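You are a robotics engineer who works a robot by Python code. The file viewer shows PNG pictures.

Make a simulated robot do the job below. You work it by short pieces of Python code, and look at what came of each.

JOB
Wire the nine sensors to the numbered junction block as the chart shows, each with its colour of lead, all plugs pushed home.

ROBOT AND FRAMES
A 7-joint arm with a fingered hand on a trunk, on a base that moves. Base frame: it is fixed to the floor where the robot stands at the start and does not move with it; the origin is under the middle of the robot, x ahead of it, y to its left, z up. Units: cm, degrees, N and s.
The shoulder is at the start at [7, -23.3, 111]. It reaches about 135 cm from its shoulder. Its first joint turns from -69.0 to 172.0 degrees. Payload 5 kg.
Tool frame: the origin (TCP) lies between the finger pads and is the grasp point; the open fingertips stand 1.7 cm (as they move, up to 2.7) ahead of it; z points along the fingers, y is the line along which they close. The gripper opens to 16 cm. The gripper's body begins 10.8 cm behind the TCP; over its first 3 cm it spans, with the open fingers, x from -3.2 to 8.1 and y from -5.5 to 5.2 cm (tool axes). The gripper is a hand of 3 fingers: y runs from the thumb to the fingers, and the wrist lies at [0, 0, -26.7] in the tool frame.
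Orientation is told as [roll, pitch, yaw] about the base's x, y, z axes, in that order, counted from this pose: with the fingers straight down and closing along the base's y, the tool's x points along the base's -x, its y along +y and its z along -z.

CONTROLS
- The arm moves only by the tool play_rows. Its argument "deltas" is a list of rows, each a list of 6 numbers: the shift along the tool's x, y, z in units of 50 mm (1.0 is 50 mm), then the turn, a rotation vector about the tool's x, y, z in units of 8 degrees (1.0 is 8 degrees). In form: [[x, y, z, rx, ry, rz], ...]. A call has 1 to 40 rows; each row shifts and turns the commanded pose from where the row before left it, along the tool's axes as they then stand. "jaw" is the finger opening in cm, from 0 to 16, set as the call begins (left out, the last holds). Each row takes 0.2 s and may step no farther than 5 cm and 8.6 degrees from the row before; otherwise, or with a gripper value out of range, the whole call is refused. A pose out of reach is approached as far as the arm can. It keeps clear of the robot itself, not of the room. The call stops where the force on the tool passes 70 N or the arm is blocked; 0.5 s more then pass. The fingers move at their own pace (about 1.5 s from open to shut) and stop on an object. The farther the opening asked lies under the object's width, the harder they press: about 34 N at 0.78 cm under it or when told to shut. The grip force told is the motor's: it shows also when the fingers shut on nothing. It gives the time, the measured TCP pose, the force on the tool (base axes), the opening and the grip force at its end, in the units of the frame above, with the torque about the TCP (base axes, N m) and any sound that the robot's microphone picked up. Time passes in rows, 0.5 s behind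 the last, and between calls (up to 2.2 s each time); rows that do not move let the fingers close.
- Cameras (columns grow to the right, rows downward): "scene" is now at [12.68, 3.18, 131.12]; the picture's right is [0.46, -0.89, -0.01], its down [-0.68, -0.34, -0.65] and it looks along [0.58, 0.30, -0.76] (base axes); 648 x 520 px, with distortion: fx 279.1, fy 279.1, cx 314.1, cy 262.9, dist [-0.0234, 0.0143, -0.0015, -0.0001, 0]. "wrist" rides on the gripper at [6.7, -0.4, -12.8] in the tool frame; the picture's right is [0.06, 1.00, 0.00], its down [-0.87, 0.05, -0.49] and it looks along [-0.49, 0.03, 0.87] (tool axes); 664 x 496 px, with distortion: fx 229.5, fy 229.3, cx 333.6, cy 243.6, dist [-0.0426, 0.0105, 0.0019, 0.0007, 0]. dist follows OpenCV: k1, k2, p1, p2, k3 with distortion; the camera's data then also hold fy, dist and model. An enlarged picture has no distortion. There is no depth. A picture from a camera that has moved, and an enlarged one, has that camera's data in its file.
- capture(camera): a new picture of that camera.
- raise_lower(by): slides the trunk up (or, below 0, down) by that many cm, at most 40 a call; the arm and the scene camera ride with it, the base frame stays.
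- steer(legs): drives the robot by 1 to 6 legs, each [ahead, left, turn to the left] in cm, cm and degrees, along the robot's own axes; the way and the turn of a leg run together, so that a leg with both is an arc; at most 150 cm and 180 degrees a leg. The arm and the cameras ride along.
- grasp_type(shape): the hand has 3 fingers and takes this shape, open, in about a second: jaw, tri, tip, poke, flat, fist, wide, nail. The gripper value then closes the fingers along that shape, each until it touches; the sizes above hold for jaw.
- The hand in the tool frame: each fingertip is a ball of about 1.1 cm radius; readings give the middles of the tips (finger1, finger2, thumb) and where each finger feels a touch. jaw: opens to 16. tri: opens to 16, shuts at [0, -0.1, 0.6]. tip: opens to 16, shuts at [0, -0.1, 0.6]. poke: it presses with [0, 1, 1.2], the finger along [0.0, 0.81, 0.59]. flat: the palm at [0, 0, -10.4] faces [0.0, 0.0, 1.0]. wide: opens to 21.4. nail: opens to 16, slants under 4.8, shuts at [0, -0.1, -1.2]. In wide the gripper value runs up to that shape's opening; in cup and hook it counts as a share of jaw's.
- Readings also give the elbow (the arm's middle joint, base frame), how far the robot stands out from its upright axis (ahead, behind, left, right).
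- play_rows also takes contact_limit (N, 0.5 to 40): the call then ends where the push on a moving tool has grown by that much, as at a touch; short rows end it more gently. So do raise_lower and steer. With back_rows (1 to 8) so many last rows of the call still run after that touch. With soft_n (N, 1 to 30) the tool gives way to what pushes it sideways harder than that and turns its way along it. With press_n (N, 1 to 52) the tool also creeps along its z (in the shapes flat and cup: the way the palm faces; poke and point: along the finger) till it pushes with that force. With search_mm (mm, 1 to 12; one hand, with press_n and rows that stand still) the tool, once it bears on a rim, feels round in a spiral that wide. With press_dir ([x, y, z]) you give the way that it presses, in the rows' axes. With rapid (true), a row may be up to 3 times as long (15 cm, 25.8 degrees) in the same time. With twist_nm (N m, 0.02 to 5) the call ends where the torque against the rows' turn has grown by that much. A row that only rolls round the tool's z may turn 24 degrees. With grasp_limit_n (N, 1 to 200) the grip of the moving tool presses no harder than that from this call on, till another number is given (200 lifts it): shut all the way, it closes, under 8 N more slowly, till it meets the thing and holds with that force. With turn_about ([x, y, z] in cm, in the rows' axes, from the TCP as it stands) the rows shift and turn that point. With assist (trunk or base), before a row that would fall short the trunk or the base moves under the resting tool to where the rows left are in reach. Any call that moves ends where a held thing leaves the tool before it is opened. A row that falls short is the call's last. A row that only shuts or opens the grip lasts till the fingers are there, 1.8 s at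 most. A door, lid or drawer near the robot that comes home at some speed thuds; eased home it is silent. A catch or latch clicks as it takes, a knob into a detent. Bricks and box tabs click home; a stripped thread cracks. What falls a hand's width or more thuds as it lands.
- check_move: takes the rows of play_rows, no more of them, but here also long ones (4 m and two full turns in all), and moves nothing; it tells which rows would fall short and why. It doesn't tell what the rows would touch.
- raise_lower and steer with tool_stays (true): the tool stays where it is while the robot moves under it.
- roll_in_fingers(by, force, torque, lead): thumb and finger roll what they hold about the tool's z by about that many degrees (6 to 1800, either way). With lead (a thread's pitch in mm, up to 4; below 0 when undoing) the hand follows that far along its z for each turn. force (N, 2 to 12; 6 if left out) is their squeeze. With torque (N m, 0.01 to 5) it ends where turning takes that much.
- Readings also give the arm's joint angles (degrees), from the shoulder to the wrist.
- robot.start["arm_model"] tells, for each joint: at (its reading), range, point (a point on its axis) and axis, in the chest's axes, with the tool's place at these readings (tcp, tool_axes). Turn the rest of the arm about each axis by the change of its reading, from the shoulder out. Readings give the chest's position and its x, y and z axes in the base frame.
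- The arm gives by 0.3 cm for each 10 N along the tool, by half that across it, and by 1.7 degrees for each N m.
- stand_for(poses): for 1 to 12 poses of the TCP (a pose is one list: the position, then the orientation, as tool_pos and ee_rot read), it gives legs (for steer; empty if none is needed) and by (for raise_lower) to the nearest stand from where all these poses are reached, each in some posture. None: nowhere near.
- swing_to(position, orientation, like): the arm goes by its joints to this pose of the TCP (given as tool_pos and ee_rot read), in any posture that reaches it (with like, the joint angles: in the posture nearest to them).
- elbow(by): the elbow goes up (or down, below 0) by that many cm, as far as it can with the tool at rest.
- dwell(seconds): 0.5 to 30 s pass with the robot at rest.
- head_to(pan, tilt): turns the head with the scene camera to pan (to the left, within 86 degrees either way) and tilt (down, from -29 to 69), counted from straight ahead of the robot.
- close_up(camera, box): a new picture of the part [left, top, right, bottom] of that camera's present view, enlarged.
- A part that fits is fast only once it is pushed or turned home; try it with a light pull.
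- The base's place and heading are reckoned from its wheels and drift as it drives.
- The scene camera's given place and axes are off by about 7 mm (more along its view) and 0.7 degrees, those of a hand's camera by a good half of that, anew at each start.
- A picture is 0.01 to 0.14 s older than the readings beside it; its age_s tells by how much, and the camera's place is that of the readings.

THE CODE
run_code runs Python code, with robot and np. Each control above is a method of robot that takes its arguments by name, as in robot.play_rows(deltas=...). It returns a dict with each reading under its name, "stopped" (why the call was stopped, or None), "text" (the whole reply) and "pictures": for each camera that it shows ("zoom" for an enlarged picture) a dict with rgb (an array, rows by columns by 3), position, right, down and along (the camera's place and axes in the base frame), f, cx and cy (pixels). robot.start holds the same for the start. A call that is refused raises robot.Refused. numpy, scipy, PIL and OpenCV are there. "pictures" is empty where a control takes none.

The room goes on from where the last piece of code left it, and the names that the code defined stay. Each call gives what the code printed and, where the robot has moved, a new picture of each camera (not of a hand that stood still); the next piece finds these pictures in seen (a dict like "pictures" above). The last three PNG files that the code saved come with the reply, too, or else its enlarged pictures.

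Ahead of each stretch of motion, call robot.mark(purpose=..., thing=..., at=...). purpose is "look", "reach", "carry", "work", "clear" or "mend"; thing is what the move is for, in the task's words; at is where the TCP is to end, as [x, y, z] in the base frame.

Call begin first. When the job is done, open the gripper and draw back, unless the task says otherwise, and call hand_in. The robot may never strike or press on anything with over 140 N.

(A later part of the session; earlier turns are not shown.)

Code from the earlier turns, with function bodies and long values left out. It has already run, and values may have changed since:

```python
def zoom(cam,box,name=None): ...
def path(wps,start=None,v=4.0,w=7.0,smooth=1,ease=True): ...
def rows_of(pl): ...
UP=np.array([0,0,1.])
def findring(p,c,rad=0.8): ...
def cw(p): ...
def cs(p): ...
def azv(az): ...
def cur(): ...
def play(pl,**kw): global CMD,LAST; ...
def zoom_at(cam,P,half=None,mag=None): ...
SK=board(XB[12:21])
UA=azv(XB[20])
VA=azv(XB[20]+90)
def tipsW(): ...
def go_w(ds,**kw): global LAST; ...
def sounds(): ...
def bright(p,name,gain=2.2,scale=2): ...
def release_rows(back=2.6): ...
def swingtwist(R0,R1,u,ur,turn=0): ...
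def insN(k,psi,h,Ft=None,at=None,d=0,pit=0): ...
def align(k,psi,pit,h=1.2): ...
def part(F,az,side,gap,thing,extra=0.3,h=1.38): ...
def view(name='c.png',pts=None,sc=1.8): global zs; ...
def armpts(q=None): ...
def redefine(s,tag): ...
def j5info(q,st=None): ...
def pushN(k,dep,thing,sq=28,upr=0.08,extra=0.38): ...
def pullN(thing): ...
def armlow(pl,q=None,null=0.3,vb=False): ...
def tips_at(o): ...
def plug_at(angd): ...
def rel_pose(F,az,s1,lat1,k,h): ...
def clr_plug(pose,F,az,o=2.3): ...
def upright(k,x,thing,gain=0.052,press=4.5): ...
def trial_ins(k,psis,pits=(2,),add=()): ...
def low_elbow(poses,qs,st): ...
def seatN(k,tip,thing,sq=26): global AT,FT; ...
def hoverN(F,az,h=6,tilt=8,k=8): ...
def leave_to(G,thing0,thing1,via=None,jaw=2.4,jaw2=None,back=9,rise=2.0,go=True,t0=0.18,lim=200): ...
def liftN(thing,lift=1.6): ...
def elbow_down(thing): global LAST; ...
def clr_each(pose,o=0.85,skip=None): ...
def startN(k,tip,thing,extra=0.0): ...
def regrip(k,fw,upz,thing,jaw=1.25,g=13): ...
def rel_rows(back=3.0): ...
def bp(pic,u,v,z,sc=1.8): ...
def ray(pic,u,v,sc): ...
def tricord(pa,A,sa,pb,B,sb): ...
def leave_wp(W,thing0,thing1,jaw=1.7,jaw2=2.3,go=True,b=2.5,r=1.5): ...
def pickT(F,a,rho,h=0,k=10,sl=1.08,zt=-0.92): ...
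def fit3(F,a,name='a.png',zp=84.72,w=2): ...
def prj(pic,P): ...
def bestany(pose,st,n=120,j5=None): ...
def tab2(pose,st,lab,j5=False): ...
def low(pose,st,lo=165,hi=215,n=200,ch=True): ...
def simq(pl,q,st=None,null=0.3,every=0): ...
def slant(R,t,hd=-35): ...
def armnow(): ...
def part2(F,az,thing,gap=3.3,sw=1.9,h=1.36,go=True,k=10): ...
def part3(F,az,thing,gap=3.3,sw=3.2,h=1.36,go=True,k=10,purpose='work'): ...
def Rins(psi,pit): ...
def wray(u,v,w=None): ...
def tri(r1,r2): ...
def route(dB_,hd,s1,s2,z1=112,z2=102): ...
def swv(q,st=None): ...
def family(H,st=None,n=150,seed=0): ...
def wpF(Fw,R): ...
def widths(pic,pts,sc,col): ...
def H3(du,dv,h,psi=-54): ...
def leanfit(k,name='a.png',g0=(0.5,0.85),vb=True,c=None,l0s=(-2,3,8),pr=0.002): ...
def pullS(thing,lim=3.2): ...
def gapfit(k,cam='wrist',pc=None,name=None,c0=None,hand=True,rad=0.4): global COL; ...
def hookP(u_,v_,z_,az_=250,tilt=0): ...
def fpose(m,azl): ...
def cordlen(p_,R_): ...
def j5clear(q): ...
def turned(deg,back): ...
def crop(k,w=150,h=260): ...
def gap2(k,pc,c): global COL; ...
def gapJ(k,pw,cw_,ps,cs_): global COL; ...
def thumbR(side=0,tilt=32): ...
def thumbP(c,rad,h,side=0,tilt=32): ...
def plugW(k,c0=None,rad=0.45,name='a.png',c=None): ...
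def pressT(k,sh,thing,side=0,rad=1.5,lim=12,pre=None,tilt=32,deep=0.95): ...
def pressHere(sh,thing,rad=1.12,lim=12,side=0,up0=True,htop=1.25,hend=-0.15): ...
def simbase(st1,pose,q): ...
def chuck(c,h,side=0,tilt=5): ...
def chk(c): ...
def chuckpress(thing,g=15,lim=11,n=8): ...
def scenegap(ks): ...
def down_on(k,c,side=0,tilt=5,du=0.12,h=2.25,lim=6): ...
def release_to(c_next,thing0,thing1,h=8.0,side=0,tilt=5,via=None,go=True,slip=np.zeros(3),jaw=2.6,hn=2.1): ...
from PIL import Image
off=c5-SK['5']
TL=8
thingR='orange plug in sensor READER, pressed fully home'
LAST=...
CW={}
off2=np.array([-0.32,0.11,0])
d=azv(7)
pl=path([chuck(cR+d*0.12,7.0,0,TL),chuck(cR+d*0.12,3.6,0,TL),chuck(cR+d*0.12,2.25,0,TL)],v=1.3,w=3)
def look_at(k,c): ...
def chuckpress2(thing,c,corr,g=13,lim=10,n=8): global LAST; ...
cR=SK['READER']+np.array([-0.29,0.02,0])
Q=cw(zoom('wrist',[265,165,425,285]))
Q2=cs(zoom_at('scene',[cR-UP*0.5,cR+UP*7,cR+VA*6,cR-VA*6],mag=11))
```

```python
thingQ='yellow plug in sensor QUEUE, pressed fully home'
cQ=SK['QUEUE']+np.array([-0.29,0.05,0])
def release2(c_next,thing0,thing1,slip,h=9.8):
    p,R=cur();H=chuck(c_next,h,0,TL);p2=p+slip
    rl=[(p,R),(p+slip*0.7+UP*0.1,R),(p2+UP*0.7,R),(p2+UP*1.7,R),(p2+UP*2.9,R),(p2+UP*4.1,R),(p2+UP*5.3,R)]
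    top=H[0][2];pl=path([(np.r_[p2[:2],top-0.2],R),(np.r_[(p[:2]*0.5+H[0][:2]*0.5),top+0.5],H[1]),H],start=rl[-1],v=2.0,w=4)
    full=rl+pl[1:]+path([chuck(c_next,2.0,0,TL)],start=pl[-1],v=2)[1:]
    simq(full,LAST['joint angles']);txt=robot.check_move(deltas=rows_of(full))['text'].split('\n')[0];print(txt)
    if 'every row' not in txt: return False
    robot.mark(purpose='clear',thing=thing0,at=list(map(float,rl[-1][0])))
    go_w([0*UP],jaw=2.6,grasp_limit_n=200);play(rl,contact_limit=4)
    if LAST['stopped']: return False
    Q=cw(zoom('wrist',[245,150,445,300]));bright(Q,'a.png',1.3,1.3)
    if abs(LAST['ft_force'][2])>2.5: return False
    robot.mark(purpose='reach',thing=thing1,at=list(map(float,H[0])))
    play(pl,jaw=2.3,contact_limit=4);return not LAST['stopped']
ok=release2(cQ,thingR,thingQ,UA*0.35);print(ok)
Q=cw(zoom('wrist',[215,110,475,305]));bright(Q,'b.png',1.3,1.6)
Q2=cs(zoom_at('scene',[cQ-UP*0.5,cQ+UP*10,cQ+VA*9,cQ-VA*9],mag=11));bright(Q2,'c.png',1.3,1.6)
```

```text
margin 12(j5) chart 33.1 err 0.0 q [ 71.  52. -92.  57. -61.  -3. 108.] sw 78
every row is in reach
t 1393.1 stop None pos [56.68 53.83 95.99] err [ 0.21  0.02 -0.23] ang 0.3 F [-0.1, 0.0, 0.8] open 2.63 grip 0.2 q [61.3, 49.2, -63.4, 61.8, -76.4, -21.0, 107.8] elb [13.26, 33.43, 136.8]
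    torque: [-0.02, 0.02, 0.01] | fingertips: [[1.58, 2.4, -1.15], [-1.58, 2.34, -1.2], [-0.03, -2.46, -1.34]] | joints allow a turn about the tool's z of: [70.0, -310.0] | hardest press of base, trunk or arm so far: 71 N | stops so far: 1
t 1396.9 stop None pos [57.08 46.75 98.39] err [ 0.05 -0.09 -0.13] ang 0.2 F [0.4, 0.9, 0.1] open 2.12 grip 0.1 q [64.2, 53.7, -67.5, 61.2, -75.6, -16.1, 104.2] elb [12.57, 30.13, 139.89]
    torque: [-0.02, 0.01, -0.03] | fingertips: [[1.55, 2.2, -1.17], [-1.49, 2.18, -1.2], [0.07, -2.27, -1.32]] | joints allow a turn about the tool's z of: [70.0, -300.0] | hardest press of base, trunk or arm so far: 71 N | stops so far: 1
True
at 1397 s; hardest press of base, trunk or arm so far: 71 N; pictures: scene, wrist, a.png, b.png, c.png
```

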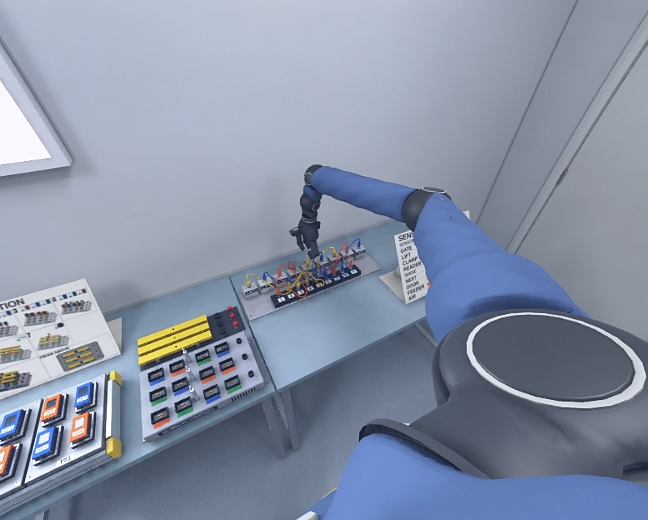

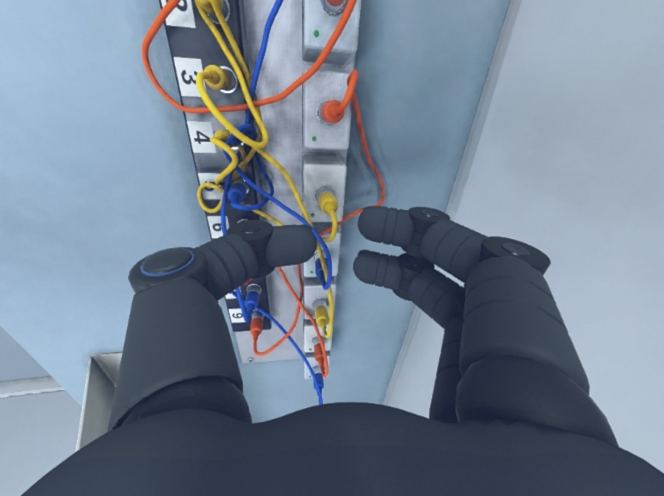

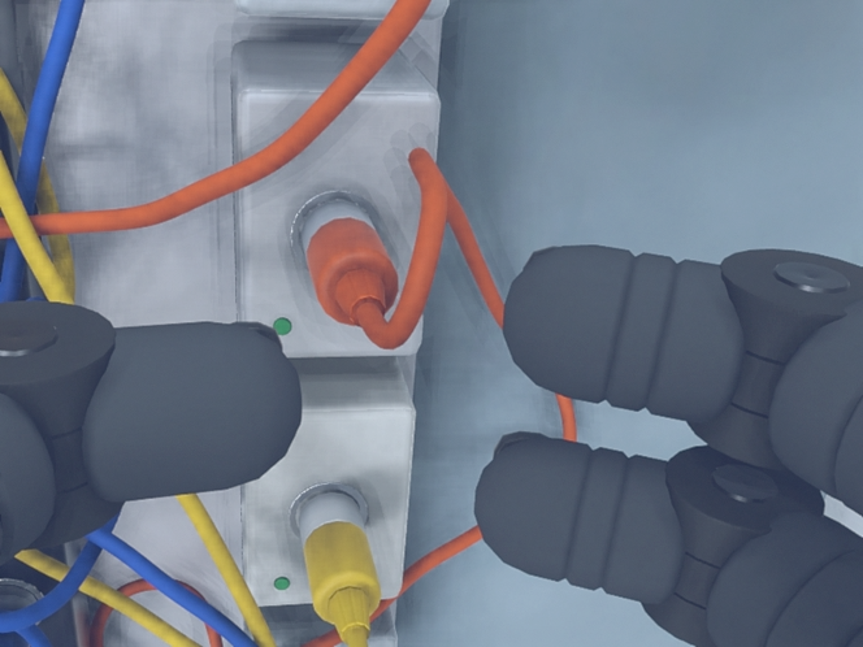

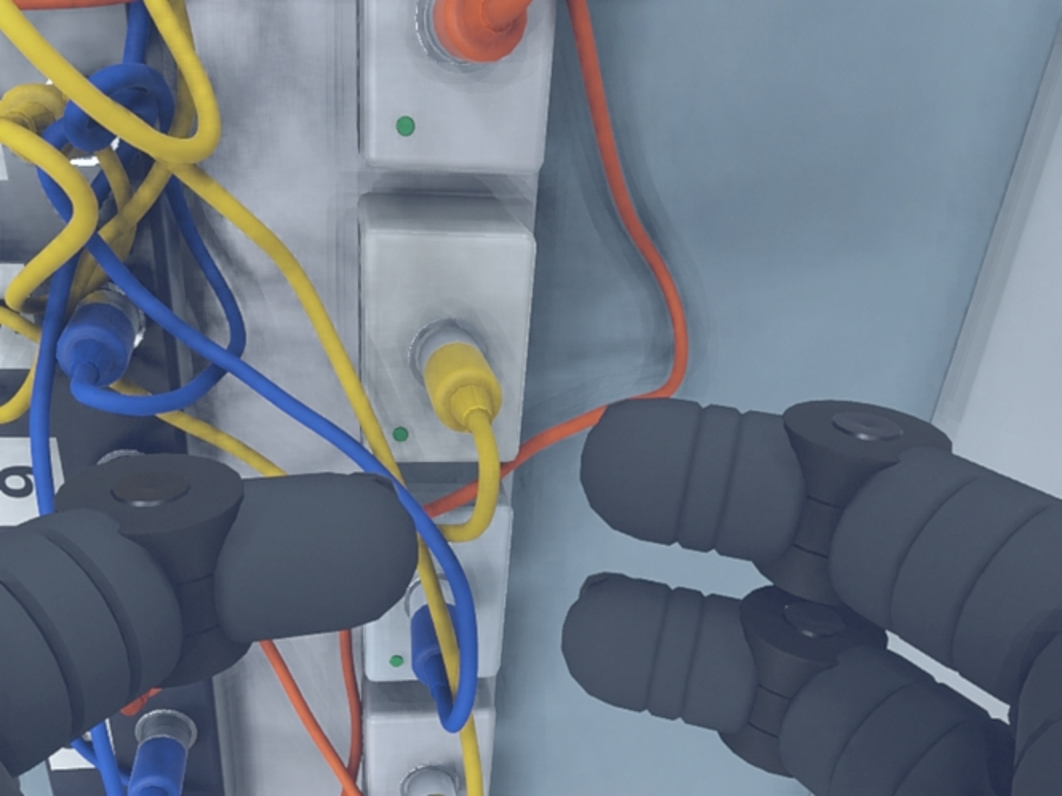

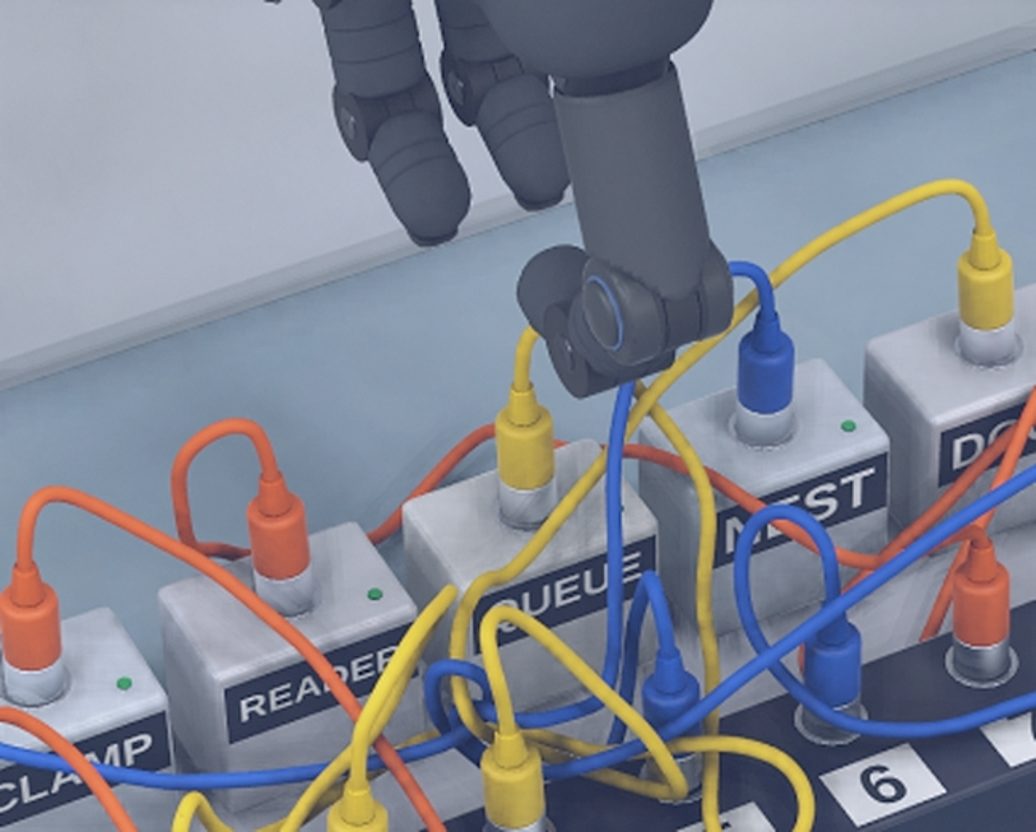

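```python
c_,x_,sh_,I_=plugW('QUEUE',cQ,rad=0.3,name='a.png')
if np.linalg.norm(c_-cQ)<0.2: cQ=c_
robot.mark(purpose='reach',thing=thingQ,at=list(map(float,chuck(cQ,2.3,0,TL)[0])))
pl=path([chuck(cQ-d*0.05,7.0,0,TL),chuck(cQ-d*0.1,3.8,0,TL),chuck(cQ-d*0.12,2.5,0,TL)],v=1.1,w=3)
simq(pl,LAST['joint angles'])
play(pl,contact_limit=4)
look_at('QUEUE',cQ)
```

```text
QUEUE ring [-0.23 -0.16  0.  ] 845 score 0.66 lean 2.0 0.1 gap 0.09 dv -0.01
margin 10(j5) chart 32.8 err 0.0 q [ 67.  52. -84.  57. -65.  -7. 105.] sw 84
t 1400.2 stop None pos [56.97 46.82 91.45] err [ 0.05 -0.01  0.22] ang 0.5 F [1.4, -1.0, 2.0] open 2.1 grip 0.1 q [60.4, 51.2, -67.9, 56.3, -70.1, -15.9, 100.5] elb [12.57, 31.51, 137.07]
    torque: [0.0, 0.19, 0.01] | fingertips: [[1.55, 2.2, -1.17], [-1.49, 2.18, -1.2], [0.07, -2.27, -1.32]] | joints allow a turn about the tool's z of: [80.0, -300.0] | hardest press of base, trunk or arm so far: 71 N | stops so far: 1
[[ 1.79  1.55  2.89]
 [ 1.79 -1.49  2.92]
 [-2.65  0.04  2.44]]
ring [-0.19 -0.03  0.  ] 1177
at 1400 s; hardest press of base, trunk or arm so far: 71 N; pictures: scene, wrist, a.png, b.png, c.png
```

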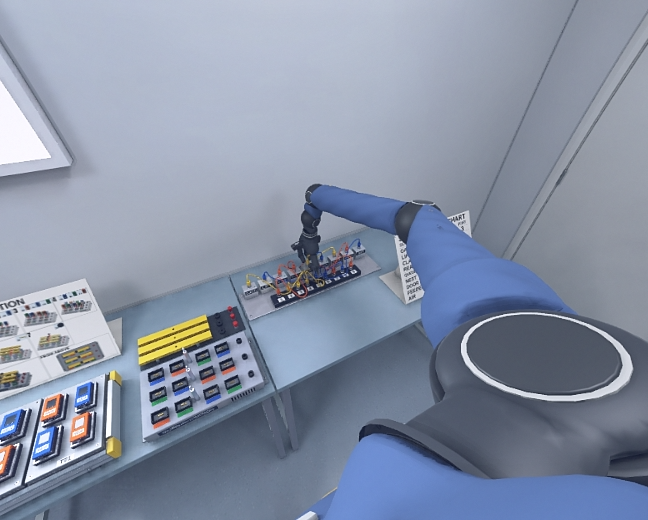

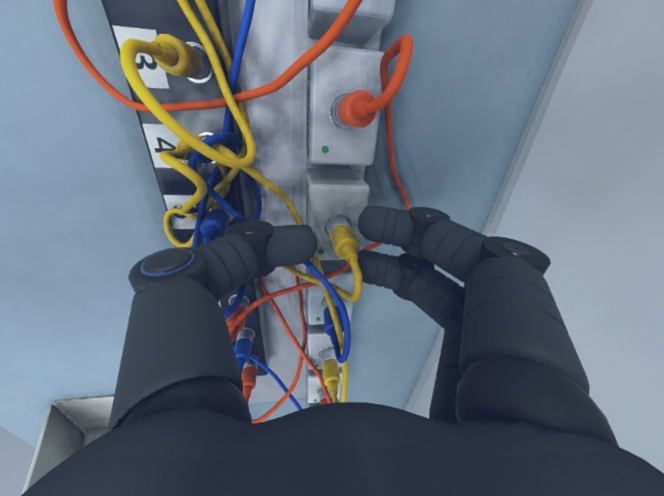

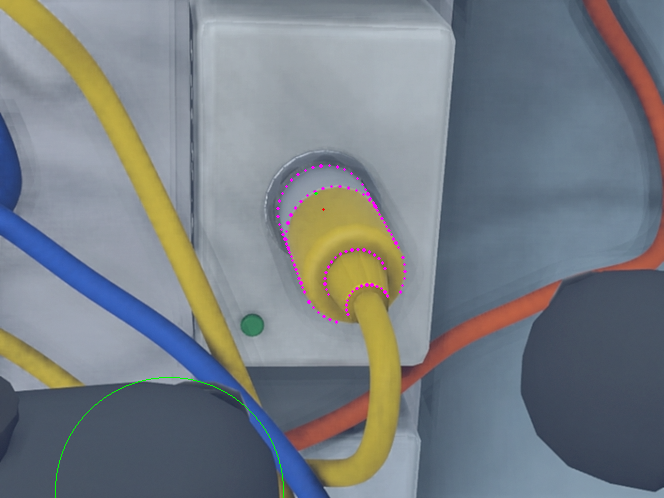

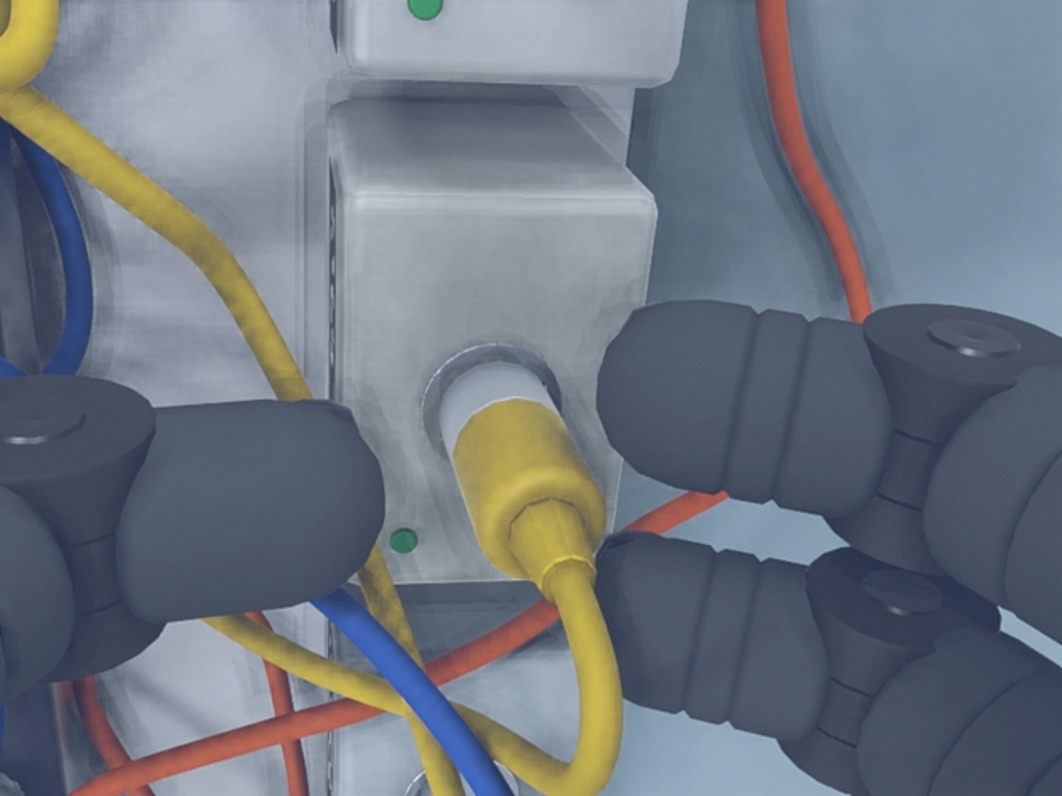

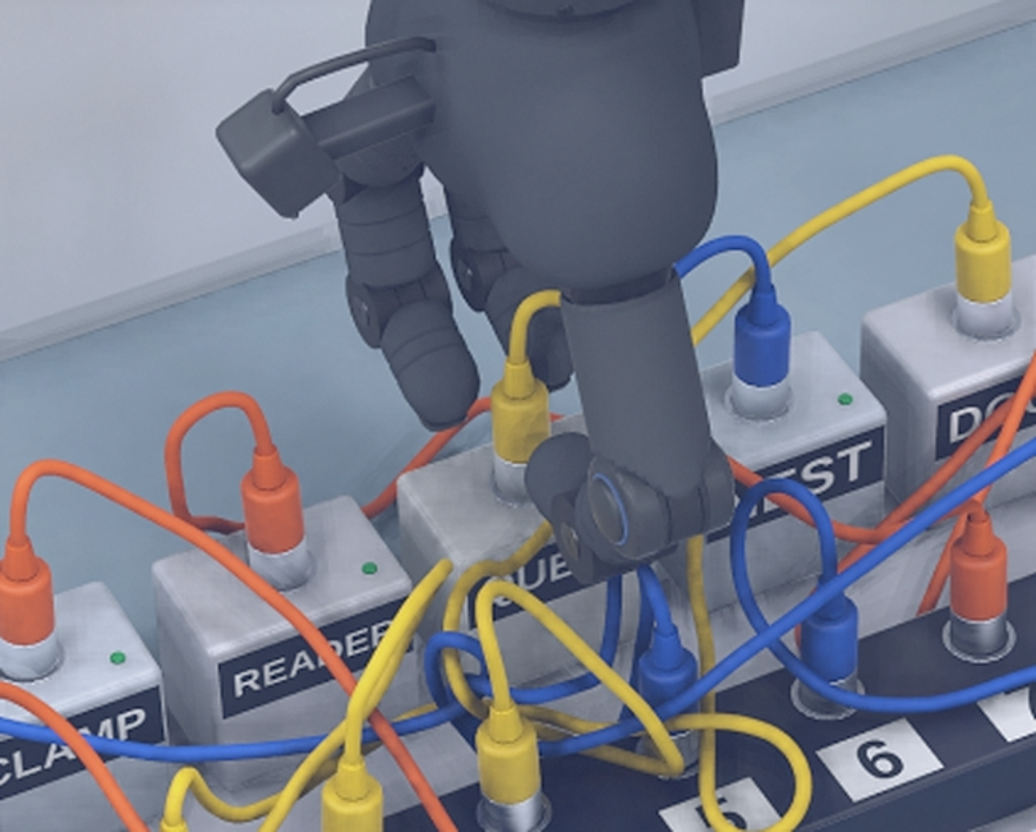

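```python
cQ=SK['QUEUE']+np.array([-0.2,-0.05,0])
r=chuckpress2(thingQ,cQ,UA*0.15+VA*0.05-UP*0.4,n=10)
Q=cw(zoom('wrist',[265,165,425,285]));bright(Q,'b.png',1.3,1.6)
Q2=cs(zoom_at('scene',[cQ-UP*0.5,cQ+UP*7,cQ+VA*6,cQ-VA*6],mag=11));bright(Q2,'c.png',1.3,1.6)
```

```text
closed 0.2 5.4 [0.8, 0.9, 1.4] [[0.56, 0.34, -1.11], [-0.79, 0.74, -1.19], None]
[[ 0.25  1.83  1.92]
 [ 1.13 -1.26  2.04]
 [-1.78  0.2   1.81]]
at 1402 s; hardest press of base, trunk or arm so far: 71 N; pictures: scene, wrist, b.png, c.png
```

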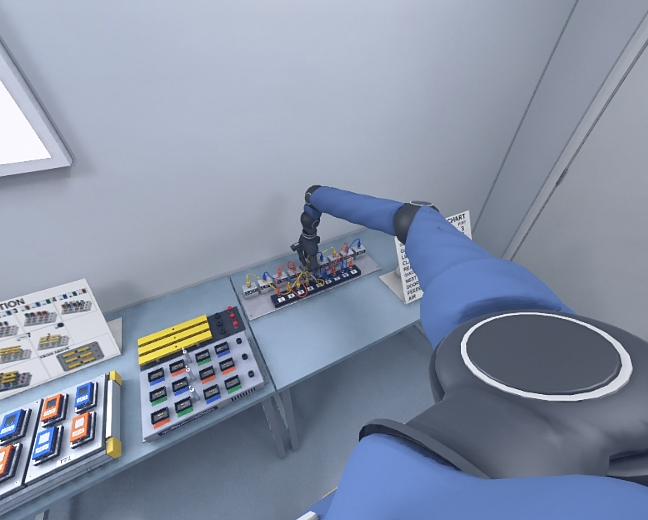

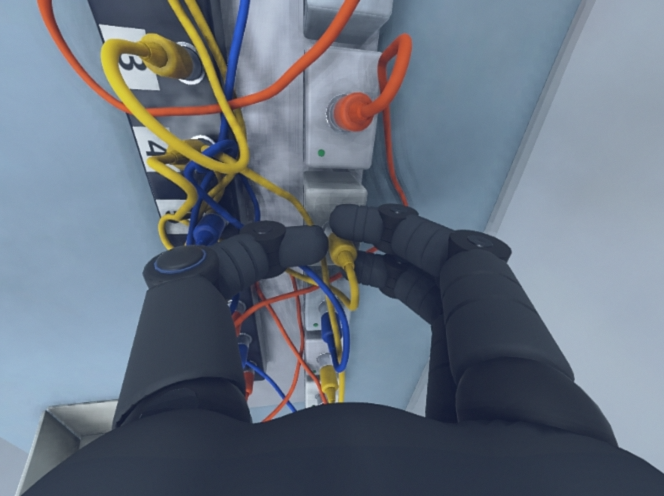

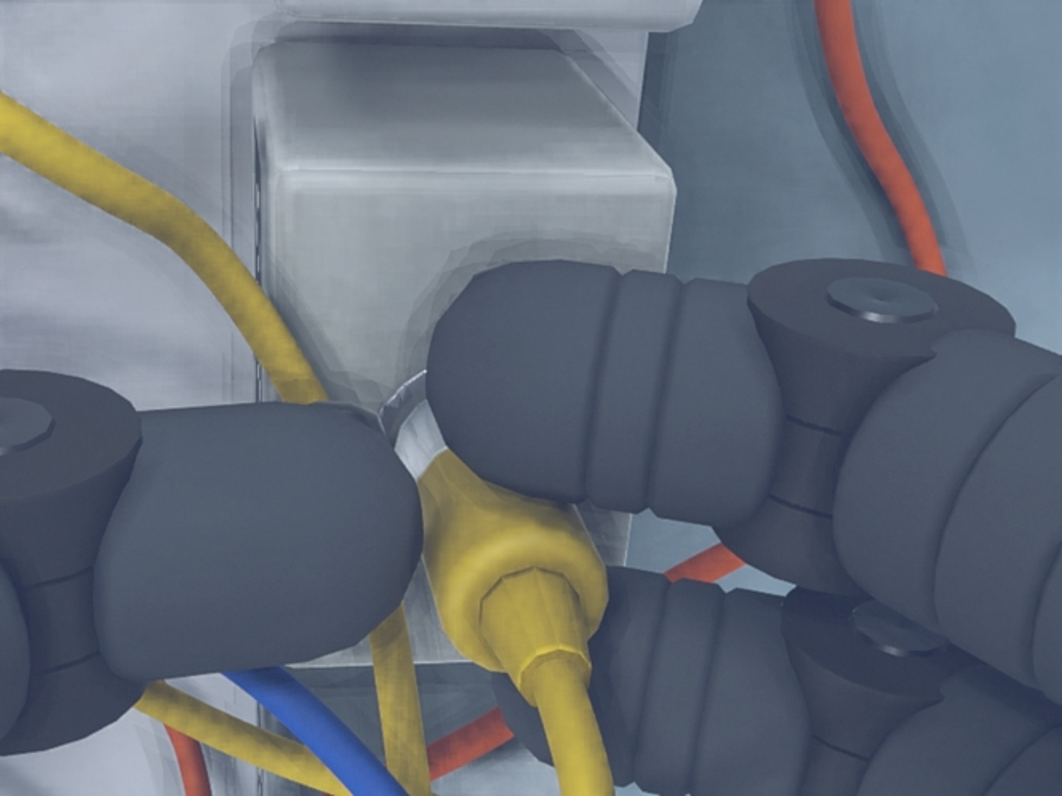

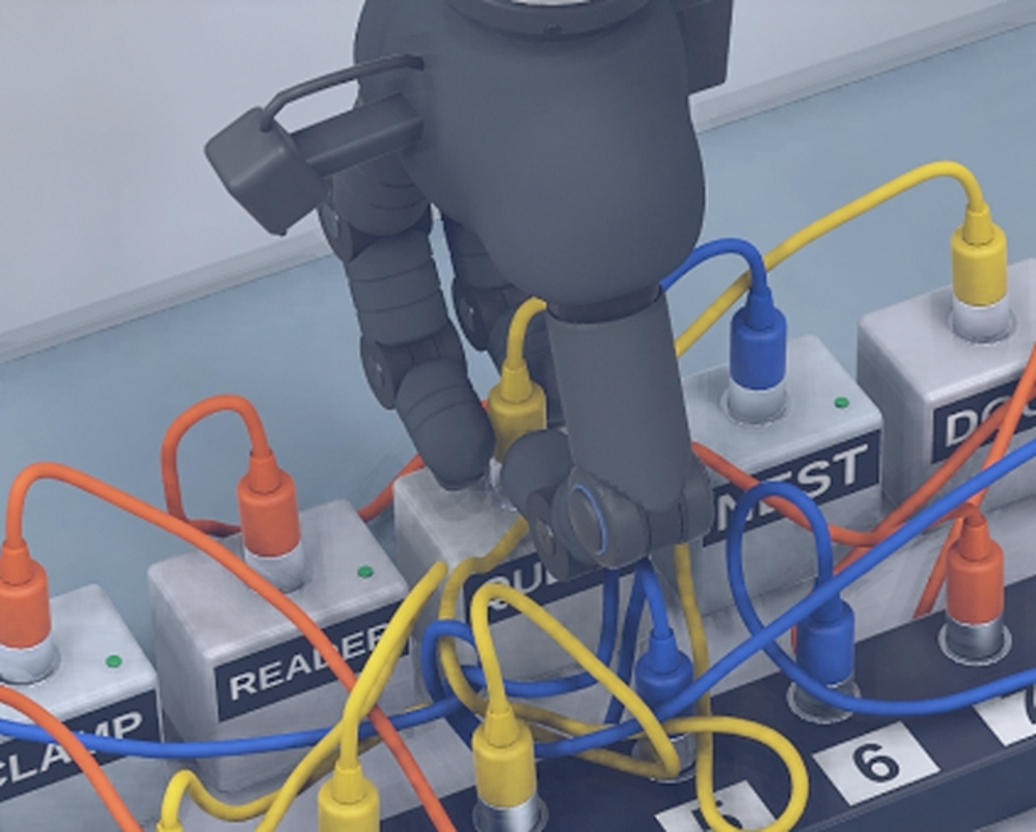

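```python
def press_now(thing,c,lim=10,n=10):
    p1=cur()[0];robot.mark(purpose='work',thing=thing,at=list(map(float,p1-UP*0.2)))
    go_w([-UP*0.1]*n+[0*UP],contact_limit=lim);T=tipsW()-c
    print('pressed',(cur()[0]-p1).round(2),LAST['stopped'],LAST['ft_force'],LAST['opening'],LAST['grip_force'],LAST.get('touch'),sounds()[:-1]);print(np.c_[T@UA,T@VA,T[:,2]].round(2))
press_now(thingQ,cQ)
Q=cw(zoom('wrist',[265,165,425,285]));bright(Q,'b.png',1.3,1.6)
Q2=cs(zoom_at('scene',[cQ-UP*0.5,cQ+UP*7,cQ+VA*6,cQ-VA*6],mag=11));bright(Q2,'c.png',1.3,1.6)
```

```text
pressed [-0.13 -0.02 -0.1 ] stopped in row 7: the force on the tool changed by as much as was asked; the commanded pose now lies on the row's line, as far along as the tool got [-4.4, -0.8, 1.6] 0.0 13.4 [[0.7, 0.4, -1.41], [-0.78, 0.72, -1.11], [-0.08, -0.4, -0.63]] ['hardest press of base, trunk or arm so far: 71 N', 'stops so far: 1']
[[-0.21  1.67  2.1 ]
 [ 0.68 -1.31  1.98]
 [-1.69  0.18  1.8 ]]
at 1403 s; hardest press of base, trunk or arm so far: 71 N; pictures: scene, wrist, b.png, c.png
```

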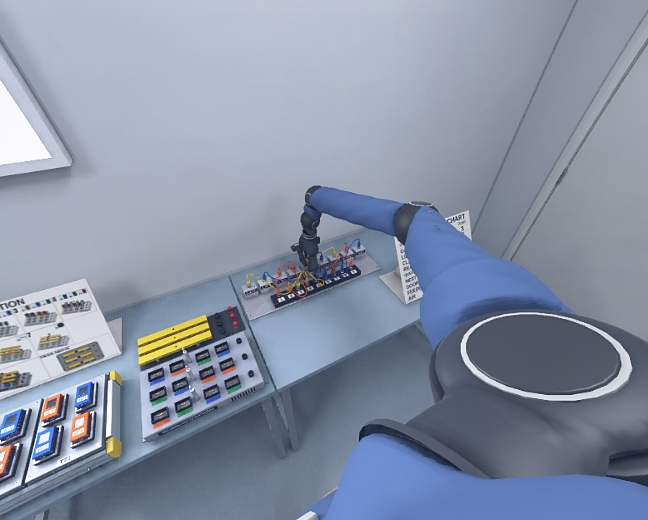

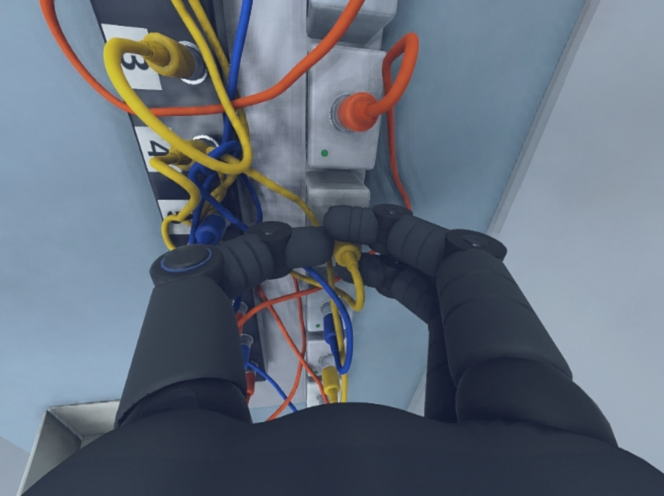

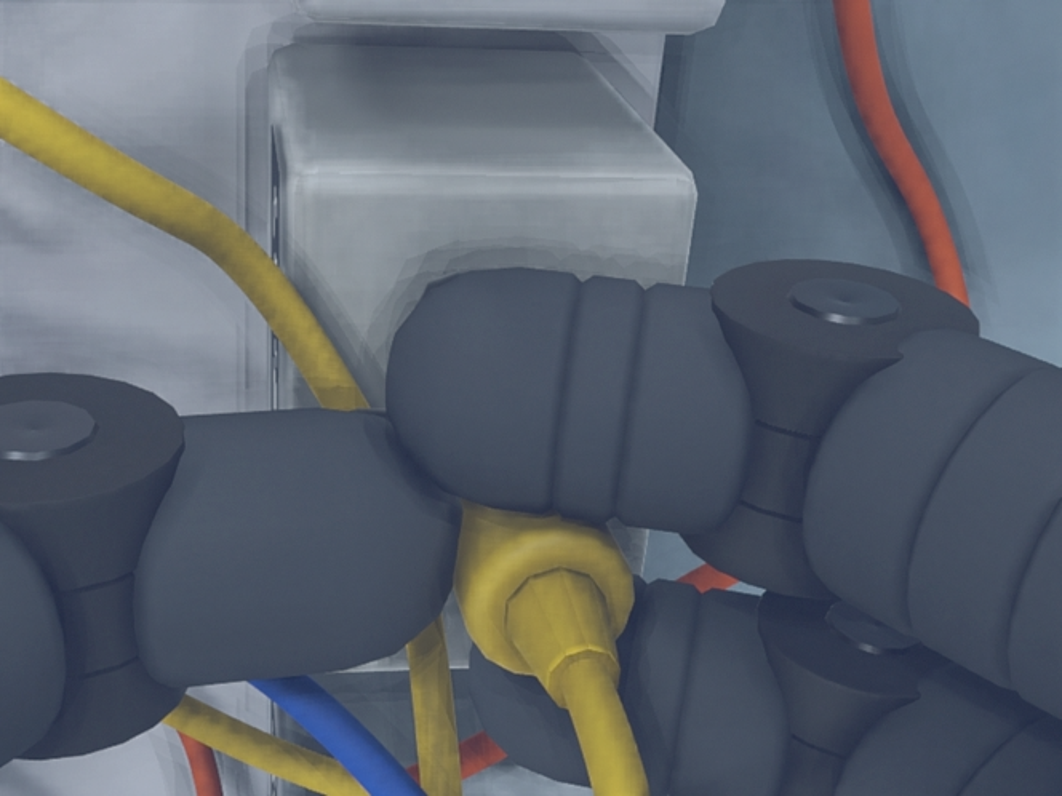

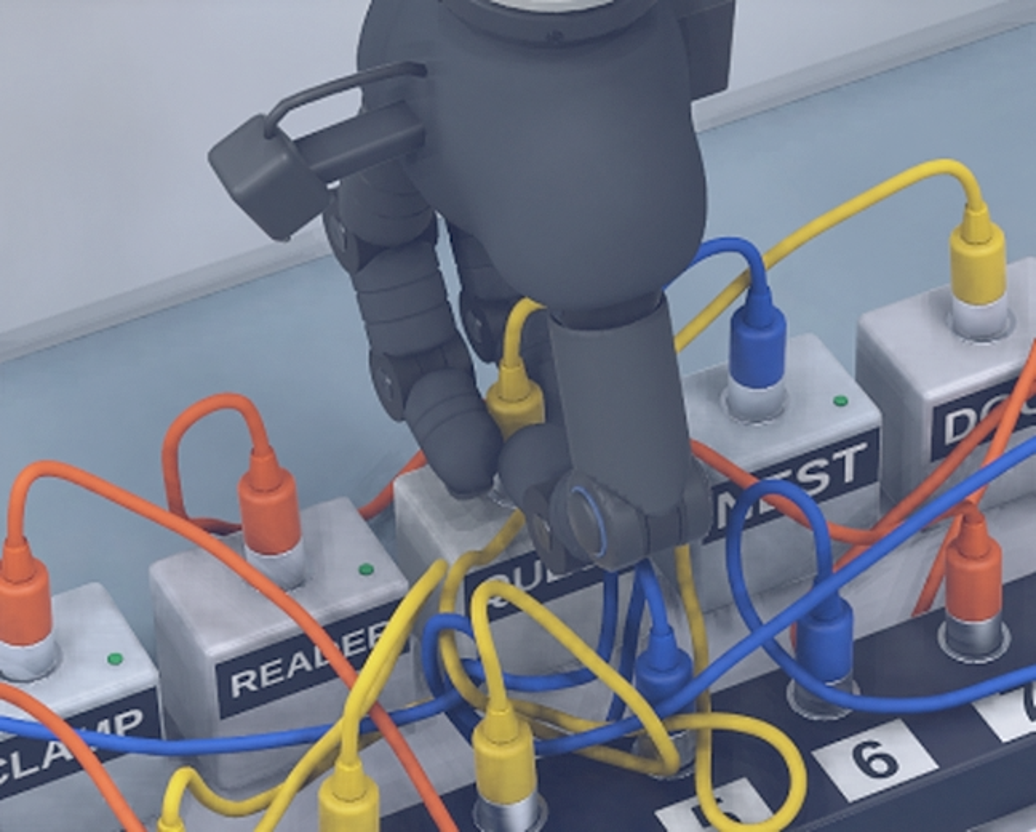

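```python
def srings(ks,o0,rad=0.5):
    out={}
    for k in ks:
        pc=cs(zoom_at('scene',[SK[k]-UP*0.8,SK[k]+UP*4.6],mag=12));c_,u,sc=findring(pc,SK[k]+o0,rad)[:3]
        s,x_,im=gap2(k,pc,c_);print(k,'ring',(c_-SK[k]).round(2),int(sc),'score %.2f lean %.1f %.1f gap %.2f dv %.2f'%(s,*x_));out[k]=(c_,im)
    return out
o=srings(['1','3','4','7','8','9'],np.array([-0.3,0,0]),0.7)
oS=np.median([o[k][0]-SK[k] for k in o],0);print(oS)
o=srings(['CLAMP','READER','NEST','DOOR','FEEDER'],oS,0.15)
k='QUEUE';pc=cs(zoom_at('scene',[SK[k]-UP*0.8,SK[k]+UP*4.6],mag=12));cq=SK[k]+0.5*(o['READER'][0]-SK['READER']+o['NEST'][0]-SK['NEST'])
s,x_,im=gap2(k,pc,cq);print(s,x_)
(im if isinstance(im,Image.Image) else Image.fromarray(np.asarray(im))).save('a.png')
im=o['NEST'][1];(im if isinstance(im,Image.Image) else Image.fromarray(np.asarray(im))).save('b.png')
```

```text
1 ring [-0.28 -0.04  0.  ] 1300 score 0.40 lean 4.4 -0.6 gap -0.05 dv -0.00
3 ring [-0.33 -0.03  0.  ] 896 score 0.40 lean 0.9 -3.9 gap -0.02 dv 0.00
4 ring [-1.04  0.43  0.  ] 609 score 0.32 lean -0.6 0.6 gap 0.79 dv -0.15
7 ring [-0.29 -0.03  0.  ] 1185 score 0.33 lean 7.8 -1.4 gap -0.07 dv -0.01
8 ring [-0.33 -0.02  0.  ] 1143 score 0.36 lean -0.7 4.1 gap 0.18 dv 0.03
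9 ring [-0.31 -0.02  0.  ] 1186 score 0.42 lean 5.3 -2.5 gap -0.03 dv -0.00
[-0.32 -0.03  0.  ]
CLAMP ring [-0.28 -0.05  0.  ] 639 score 0.42 lean -1.1 -1.5 gap 0.05 dv 0.01
READER ring [-0.16 -0.05  0.  ] 124 score 0.39 lean -1.2 2.1 gap 0.04 dv 0.04
NEST ring [-0.14  0.07  0.  ] 272 score 0.33 lean -10.0 3.4 gap 0.18 dv -0.12
DOOR ring [-0.2  -0.02  0.  ] 294 score 0.39 lean -1.5 4.7 gap 0.12 dv -0.00
FEEDER ring [-0.32  0.02  0.  ] 370 score 0.29 lean -0.6 3.2 gap 0.12 dv -0.03
0.15715622509977262 [ 0.08  1.34  0.05 -0.04]
at 1403 s; hardest press of base, trunk or arm so far: 71 N; pictures: a.png, b.png
```

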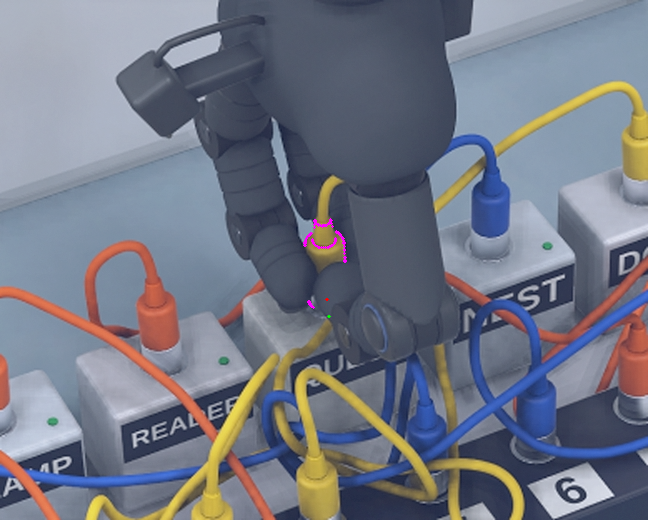

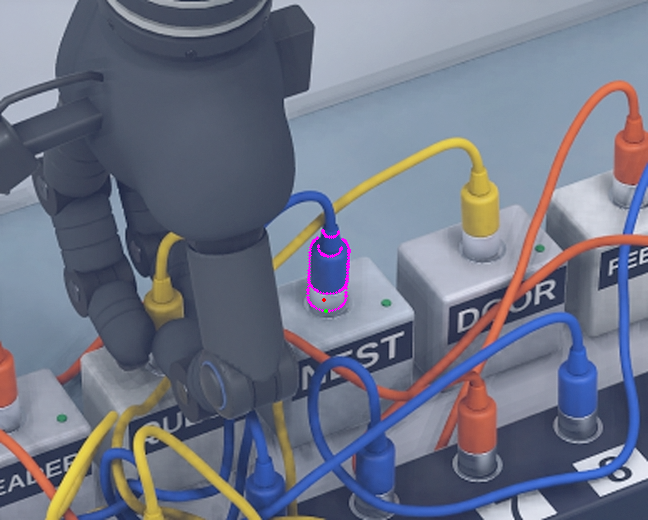

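```python
thingD='yellow plug in sensor DOOR, pressed fully home'
cD=SK['DOOR']+np.array([-0.2,-0.05,0])
ok=release2(cD,thingQ,thingD,UA*0.3-VA*0.1,h=10.3);print(ok)
Q=cw(zoom('wrist',[215,110,475,305]));bright(Q,'b.png',1.3,1.6)
Q2=cs(zoom_at('scene',[cD-UP*0.5,cD+UP*10,cD+VA*17,cD-VA*9],mag=11));bright(Q2,'c.png',1.3,1.6)
```

```text
margin 13(j5) chart 22.1 err 0.0 q [ 71.  53. -95.  43. -59.   6.  96.] sw 73
every row is in reach
t 1408.3 stop None pos [57.2  46.9  95.86] err [-0.15  0.02 -0.1 ] ang 0.2 F [-0.3, -0.5, 0.0] open 2.65 grip 0.1 q [62.4, 52.5, -66.4, 58.9, -73.9, -16.8, 102.2] elb [12.49, 30.79, 138.61]
    torque: [0.0, -0.01, -0.01] | fingertips: [[1.47, 2.41, -1.18], [-1.49, 2.43, -1.12], [-0.07, -2.39, -1.33]] | joints allow a turn about the tool's z of: [80.0, -300.0] | hardest press of base, trunk or arm so far: 71 N | stops so far: 1
t 1415.2 stop None pos [58.88 32.87 98.93] err [ 0.03  0.02 -0.09] ang 0.6 F [-0.9, -0.6, 0.0] open 2.32 grip 0.0 q [65.0, 57.2, -67.2, 49.6, -73.5, -11.2, 90.3] elb [10.95, 27.2, 141.75]
    torque: [-0.03, -0.01, 0.0] | fingertips: [[1.5, 2.23, -1.19], [-1.49, 2.18, -1.17], [0.03, -2.28, -1.35]] | joints allow a turn about the tool's z of: [90.0, -290.0] | hardest press of base, trunk or arm so far: 71 N | stops so far: 1
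True
at 1415 s; hardest press of base, trunk or arm so far: 71 N; pictures: scene, wrist, a.png, b.png, c.png
```

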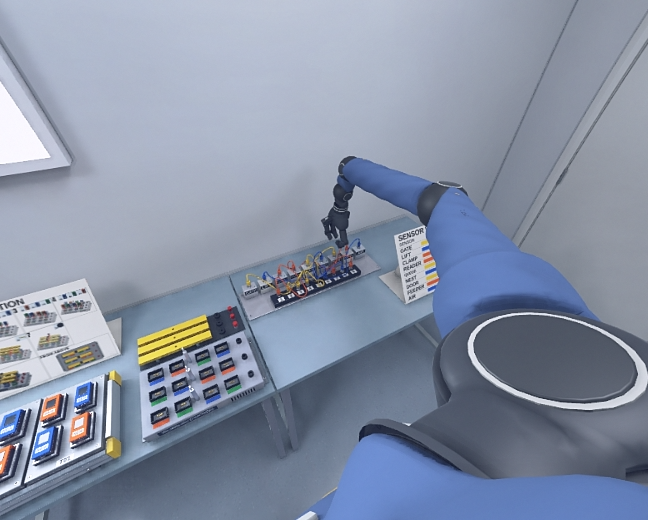

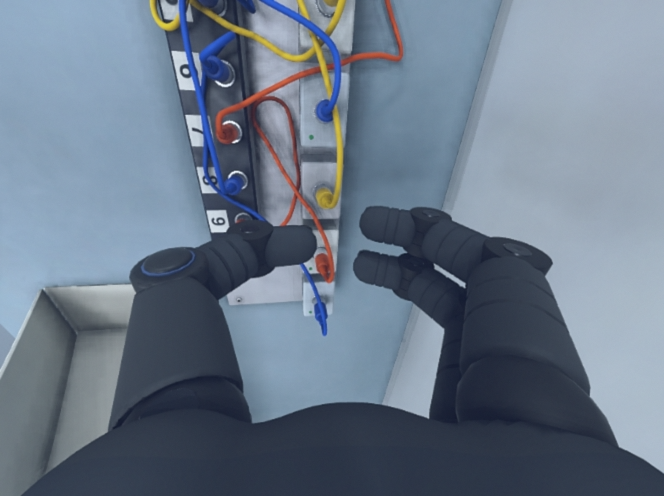

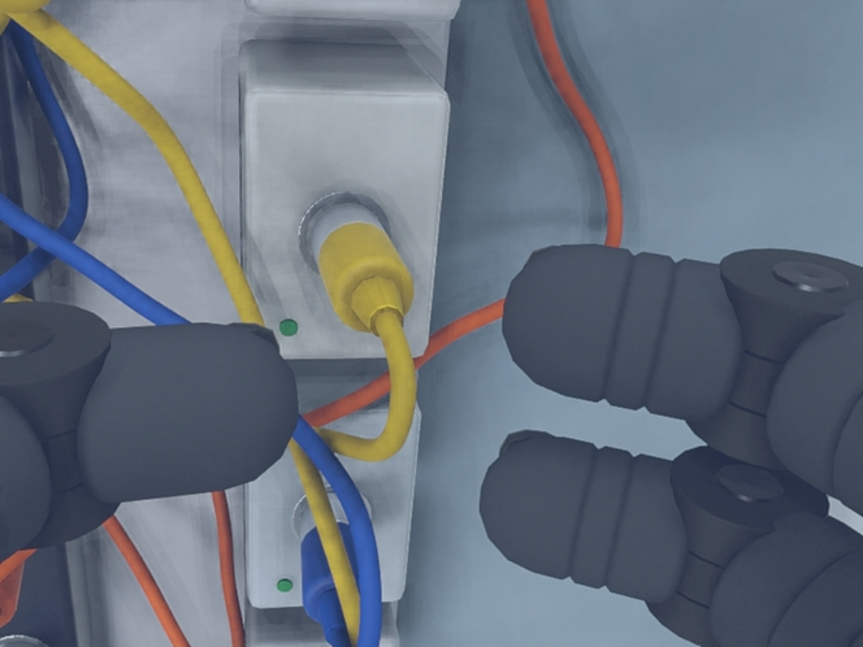

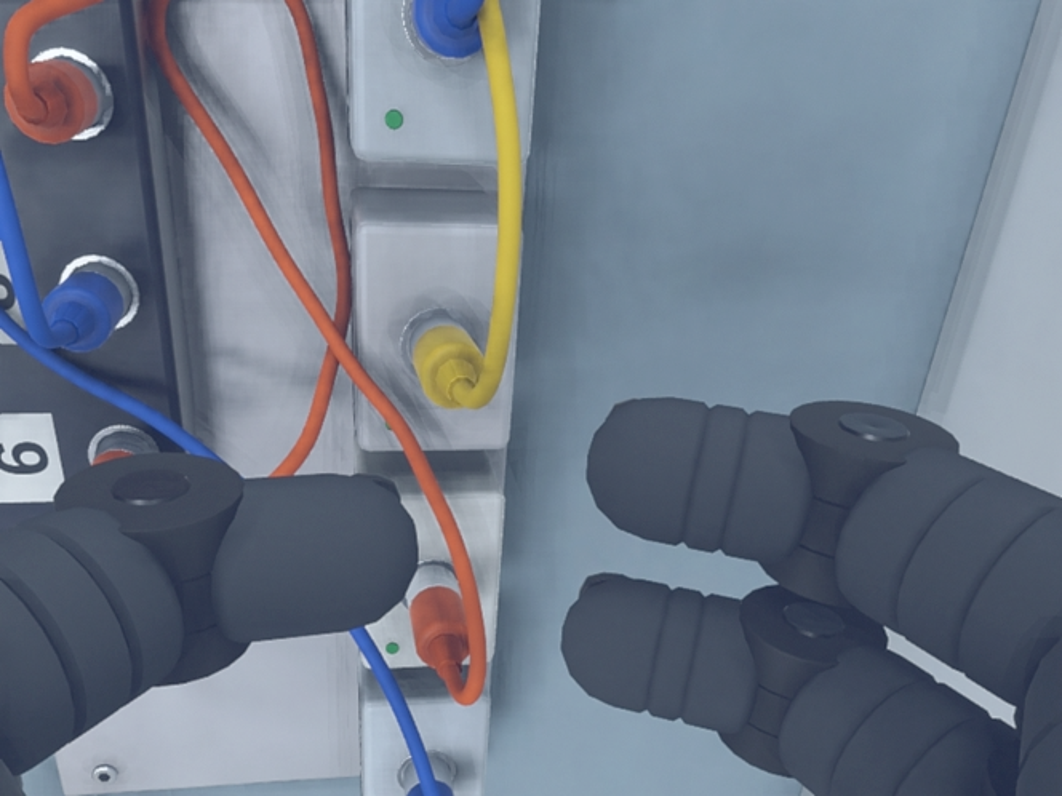

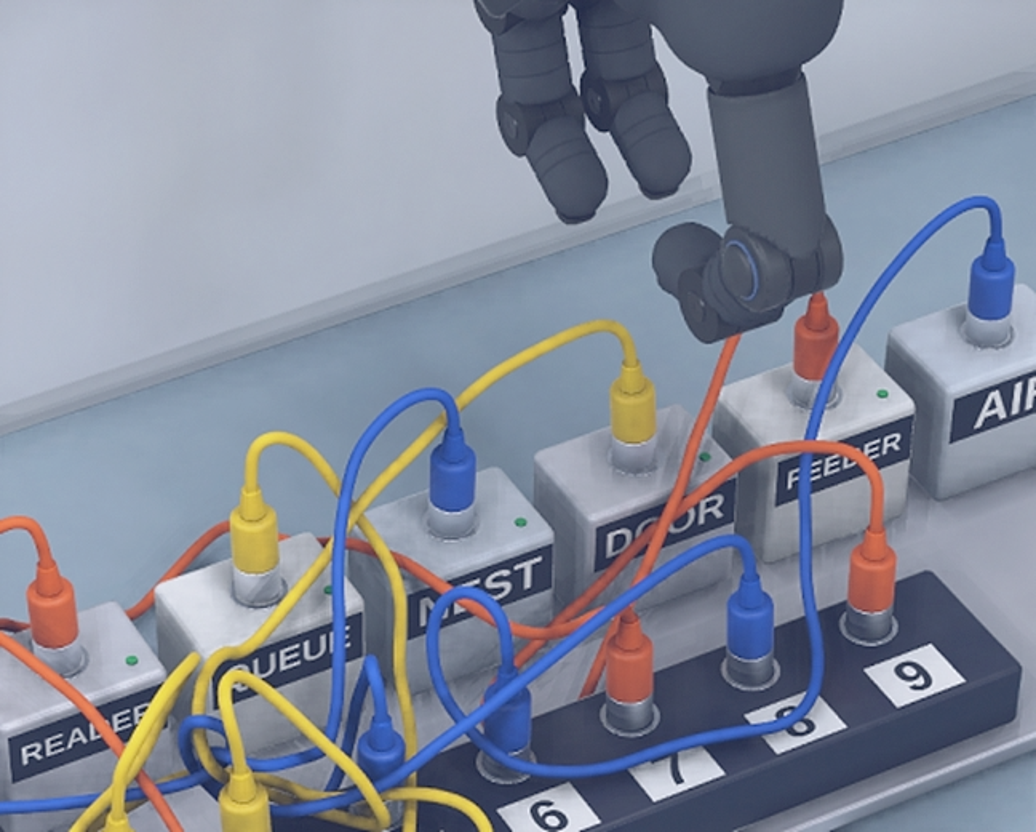

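```python
c_,x_,sh_,I_=plugW('DOOR',cD,rad=0.35,name='a.png')
if np.linalg.norm(c_-cD)<0.3: cD=0.5*(c_+cD)
robot.mark(purpose='reach',thing=thingD,at=list(map(float,chuck(cD,2.3,0,TL)[0])))
pl=path([chuck(cD+d*0.1,7.0,0,TL),chuck(cD+d*0.05,3.8,0,TL),chuck(cD,2.4,0,TL)],v=1.1,w=3)
simq(pl,LAST['joint angles'])
play(pl,contact_limit=4)
look_at('DOOR',cD)
```

```text
DOOR ring [-0.22 -0.07  0.  ] 731 score 0.61 lean 0.3 4.0 gap -0.28 dv -0.01
margin 11(j5) chart 22.1 err 0.0 q [ 66.  53. -82.  42. -64.  -1.  90.] sw 83
t 1418.8 stop None pos [58.79 32.8  91.23] err [-0.05 -0.04  0.11] ang 0.4 F [0.7, -0.1, 0.3] open 2.32 grip 0.3 q [61.1, 53.5, -67.7, 42.9, -68.1, -10.1, 85.9] elb [11.87, 29.73, 138.19]
    torque: [-0.01, 0.01, 0.0] | fingertips: [[1.5, 2.23, -1.19], [-1.49, 2.18, -1.17], [0.03, -2.28, -1.35]] | joints allow a turn about the tool's z of: [100.0, -290.0] | hardest press of base, trunk or arm so far: 71 N | stops so far: 1
[[ 1.83  1.48  2.7 ]
 [ 1.8  -1.51  2.69]
 [-2.65 -0.01  2.25]]
ring [-0.22 -0.09  0.  ] 1012
at 1419 s; hardest press of base, trunk or arm so far: 71 N; pictures: scene, wrist, a.png, b.png, c.png
```

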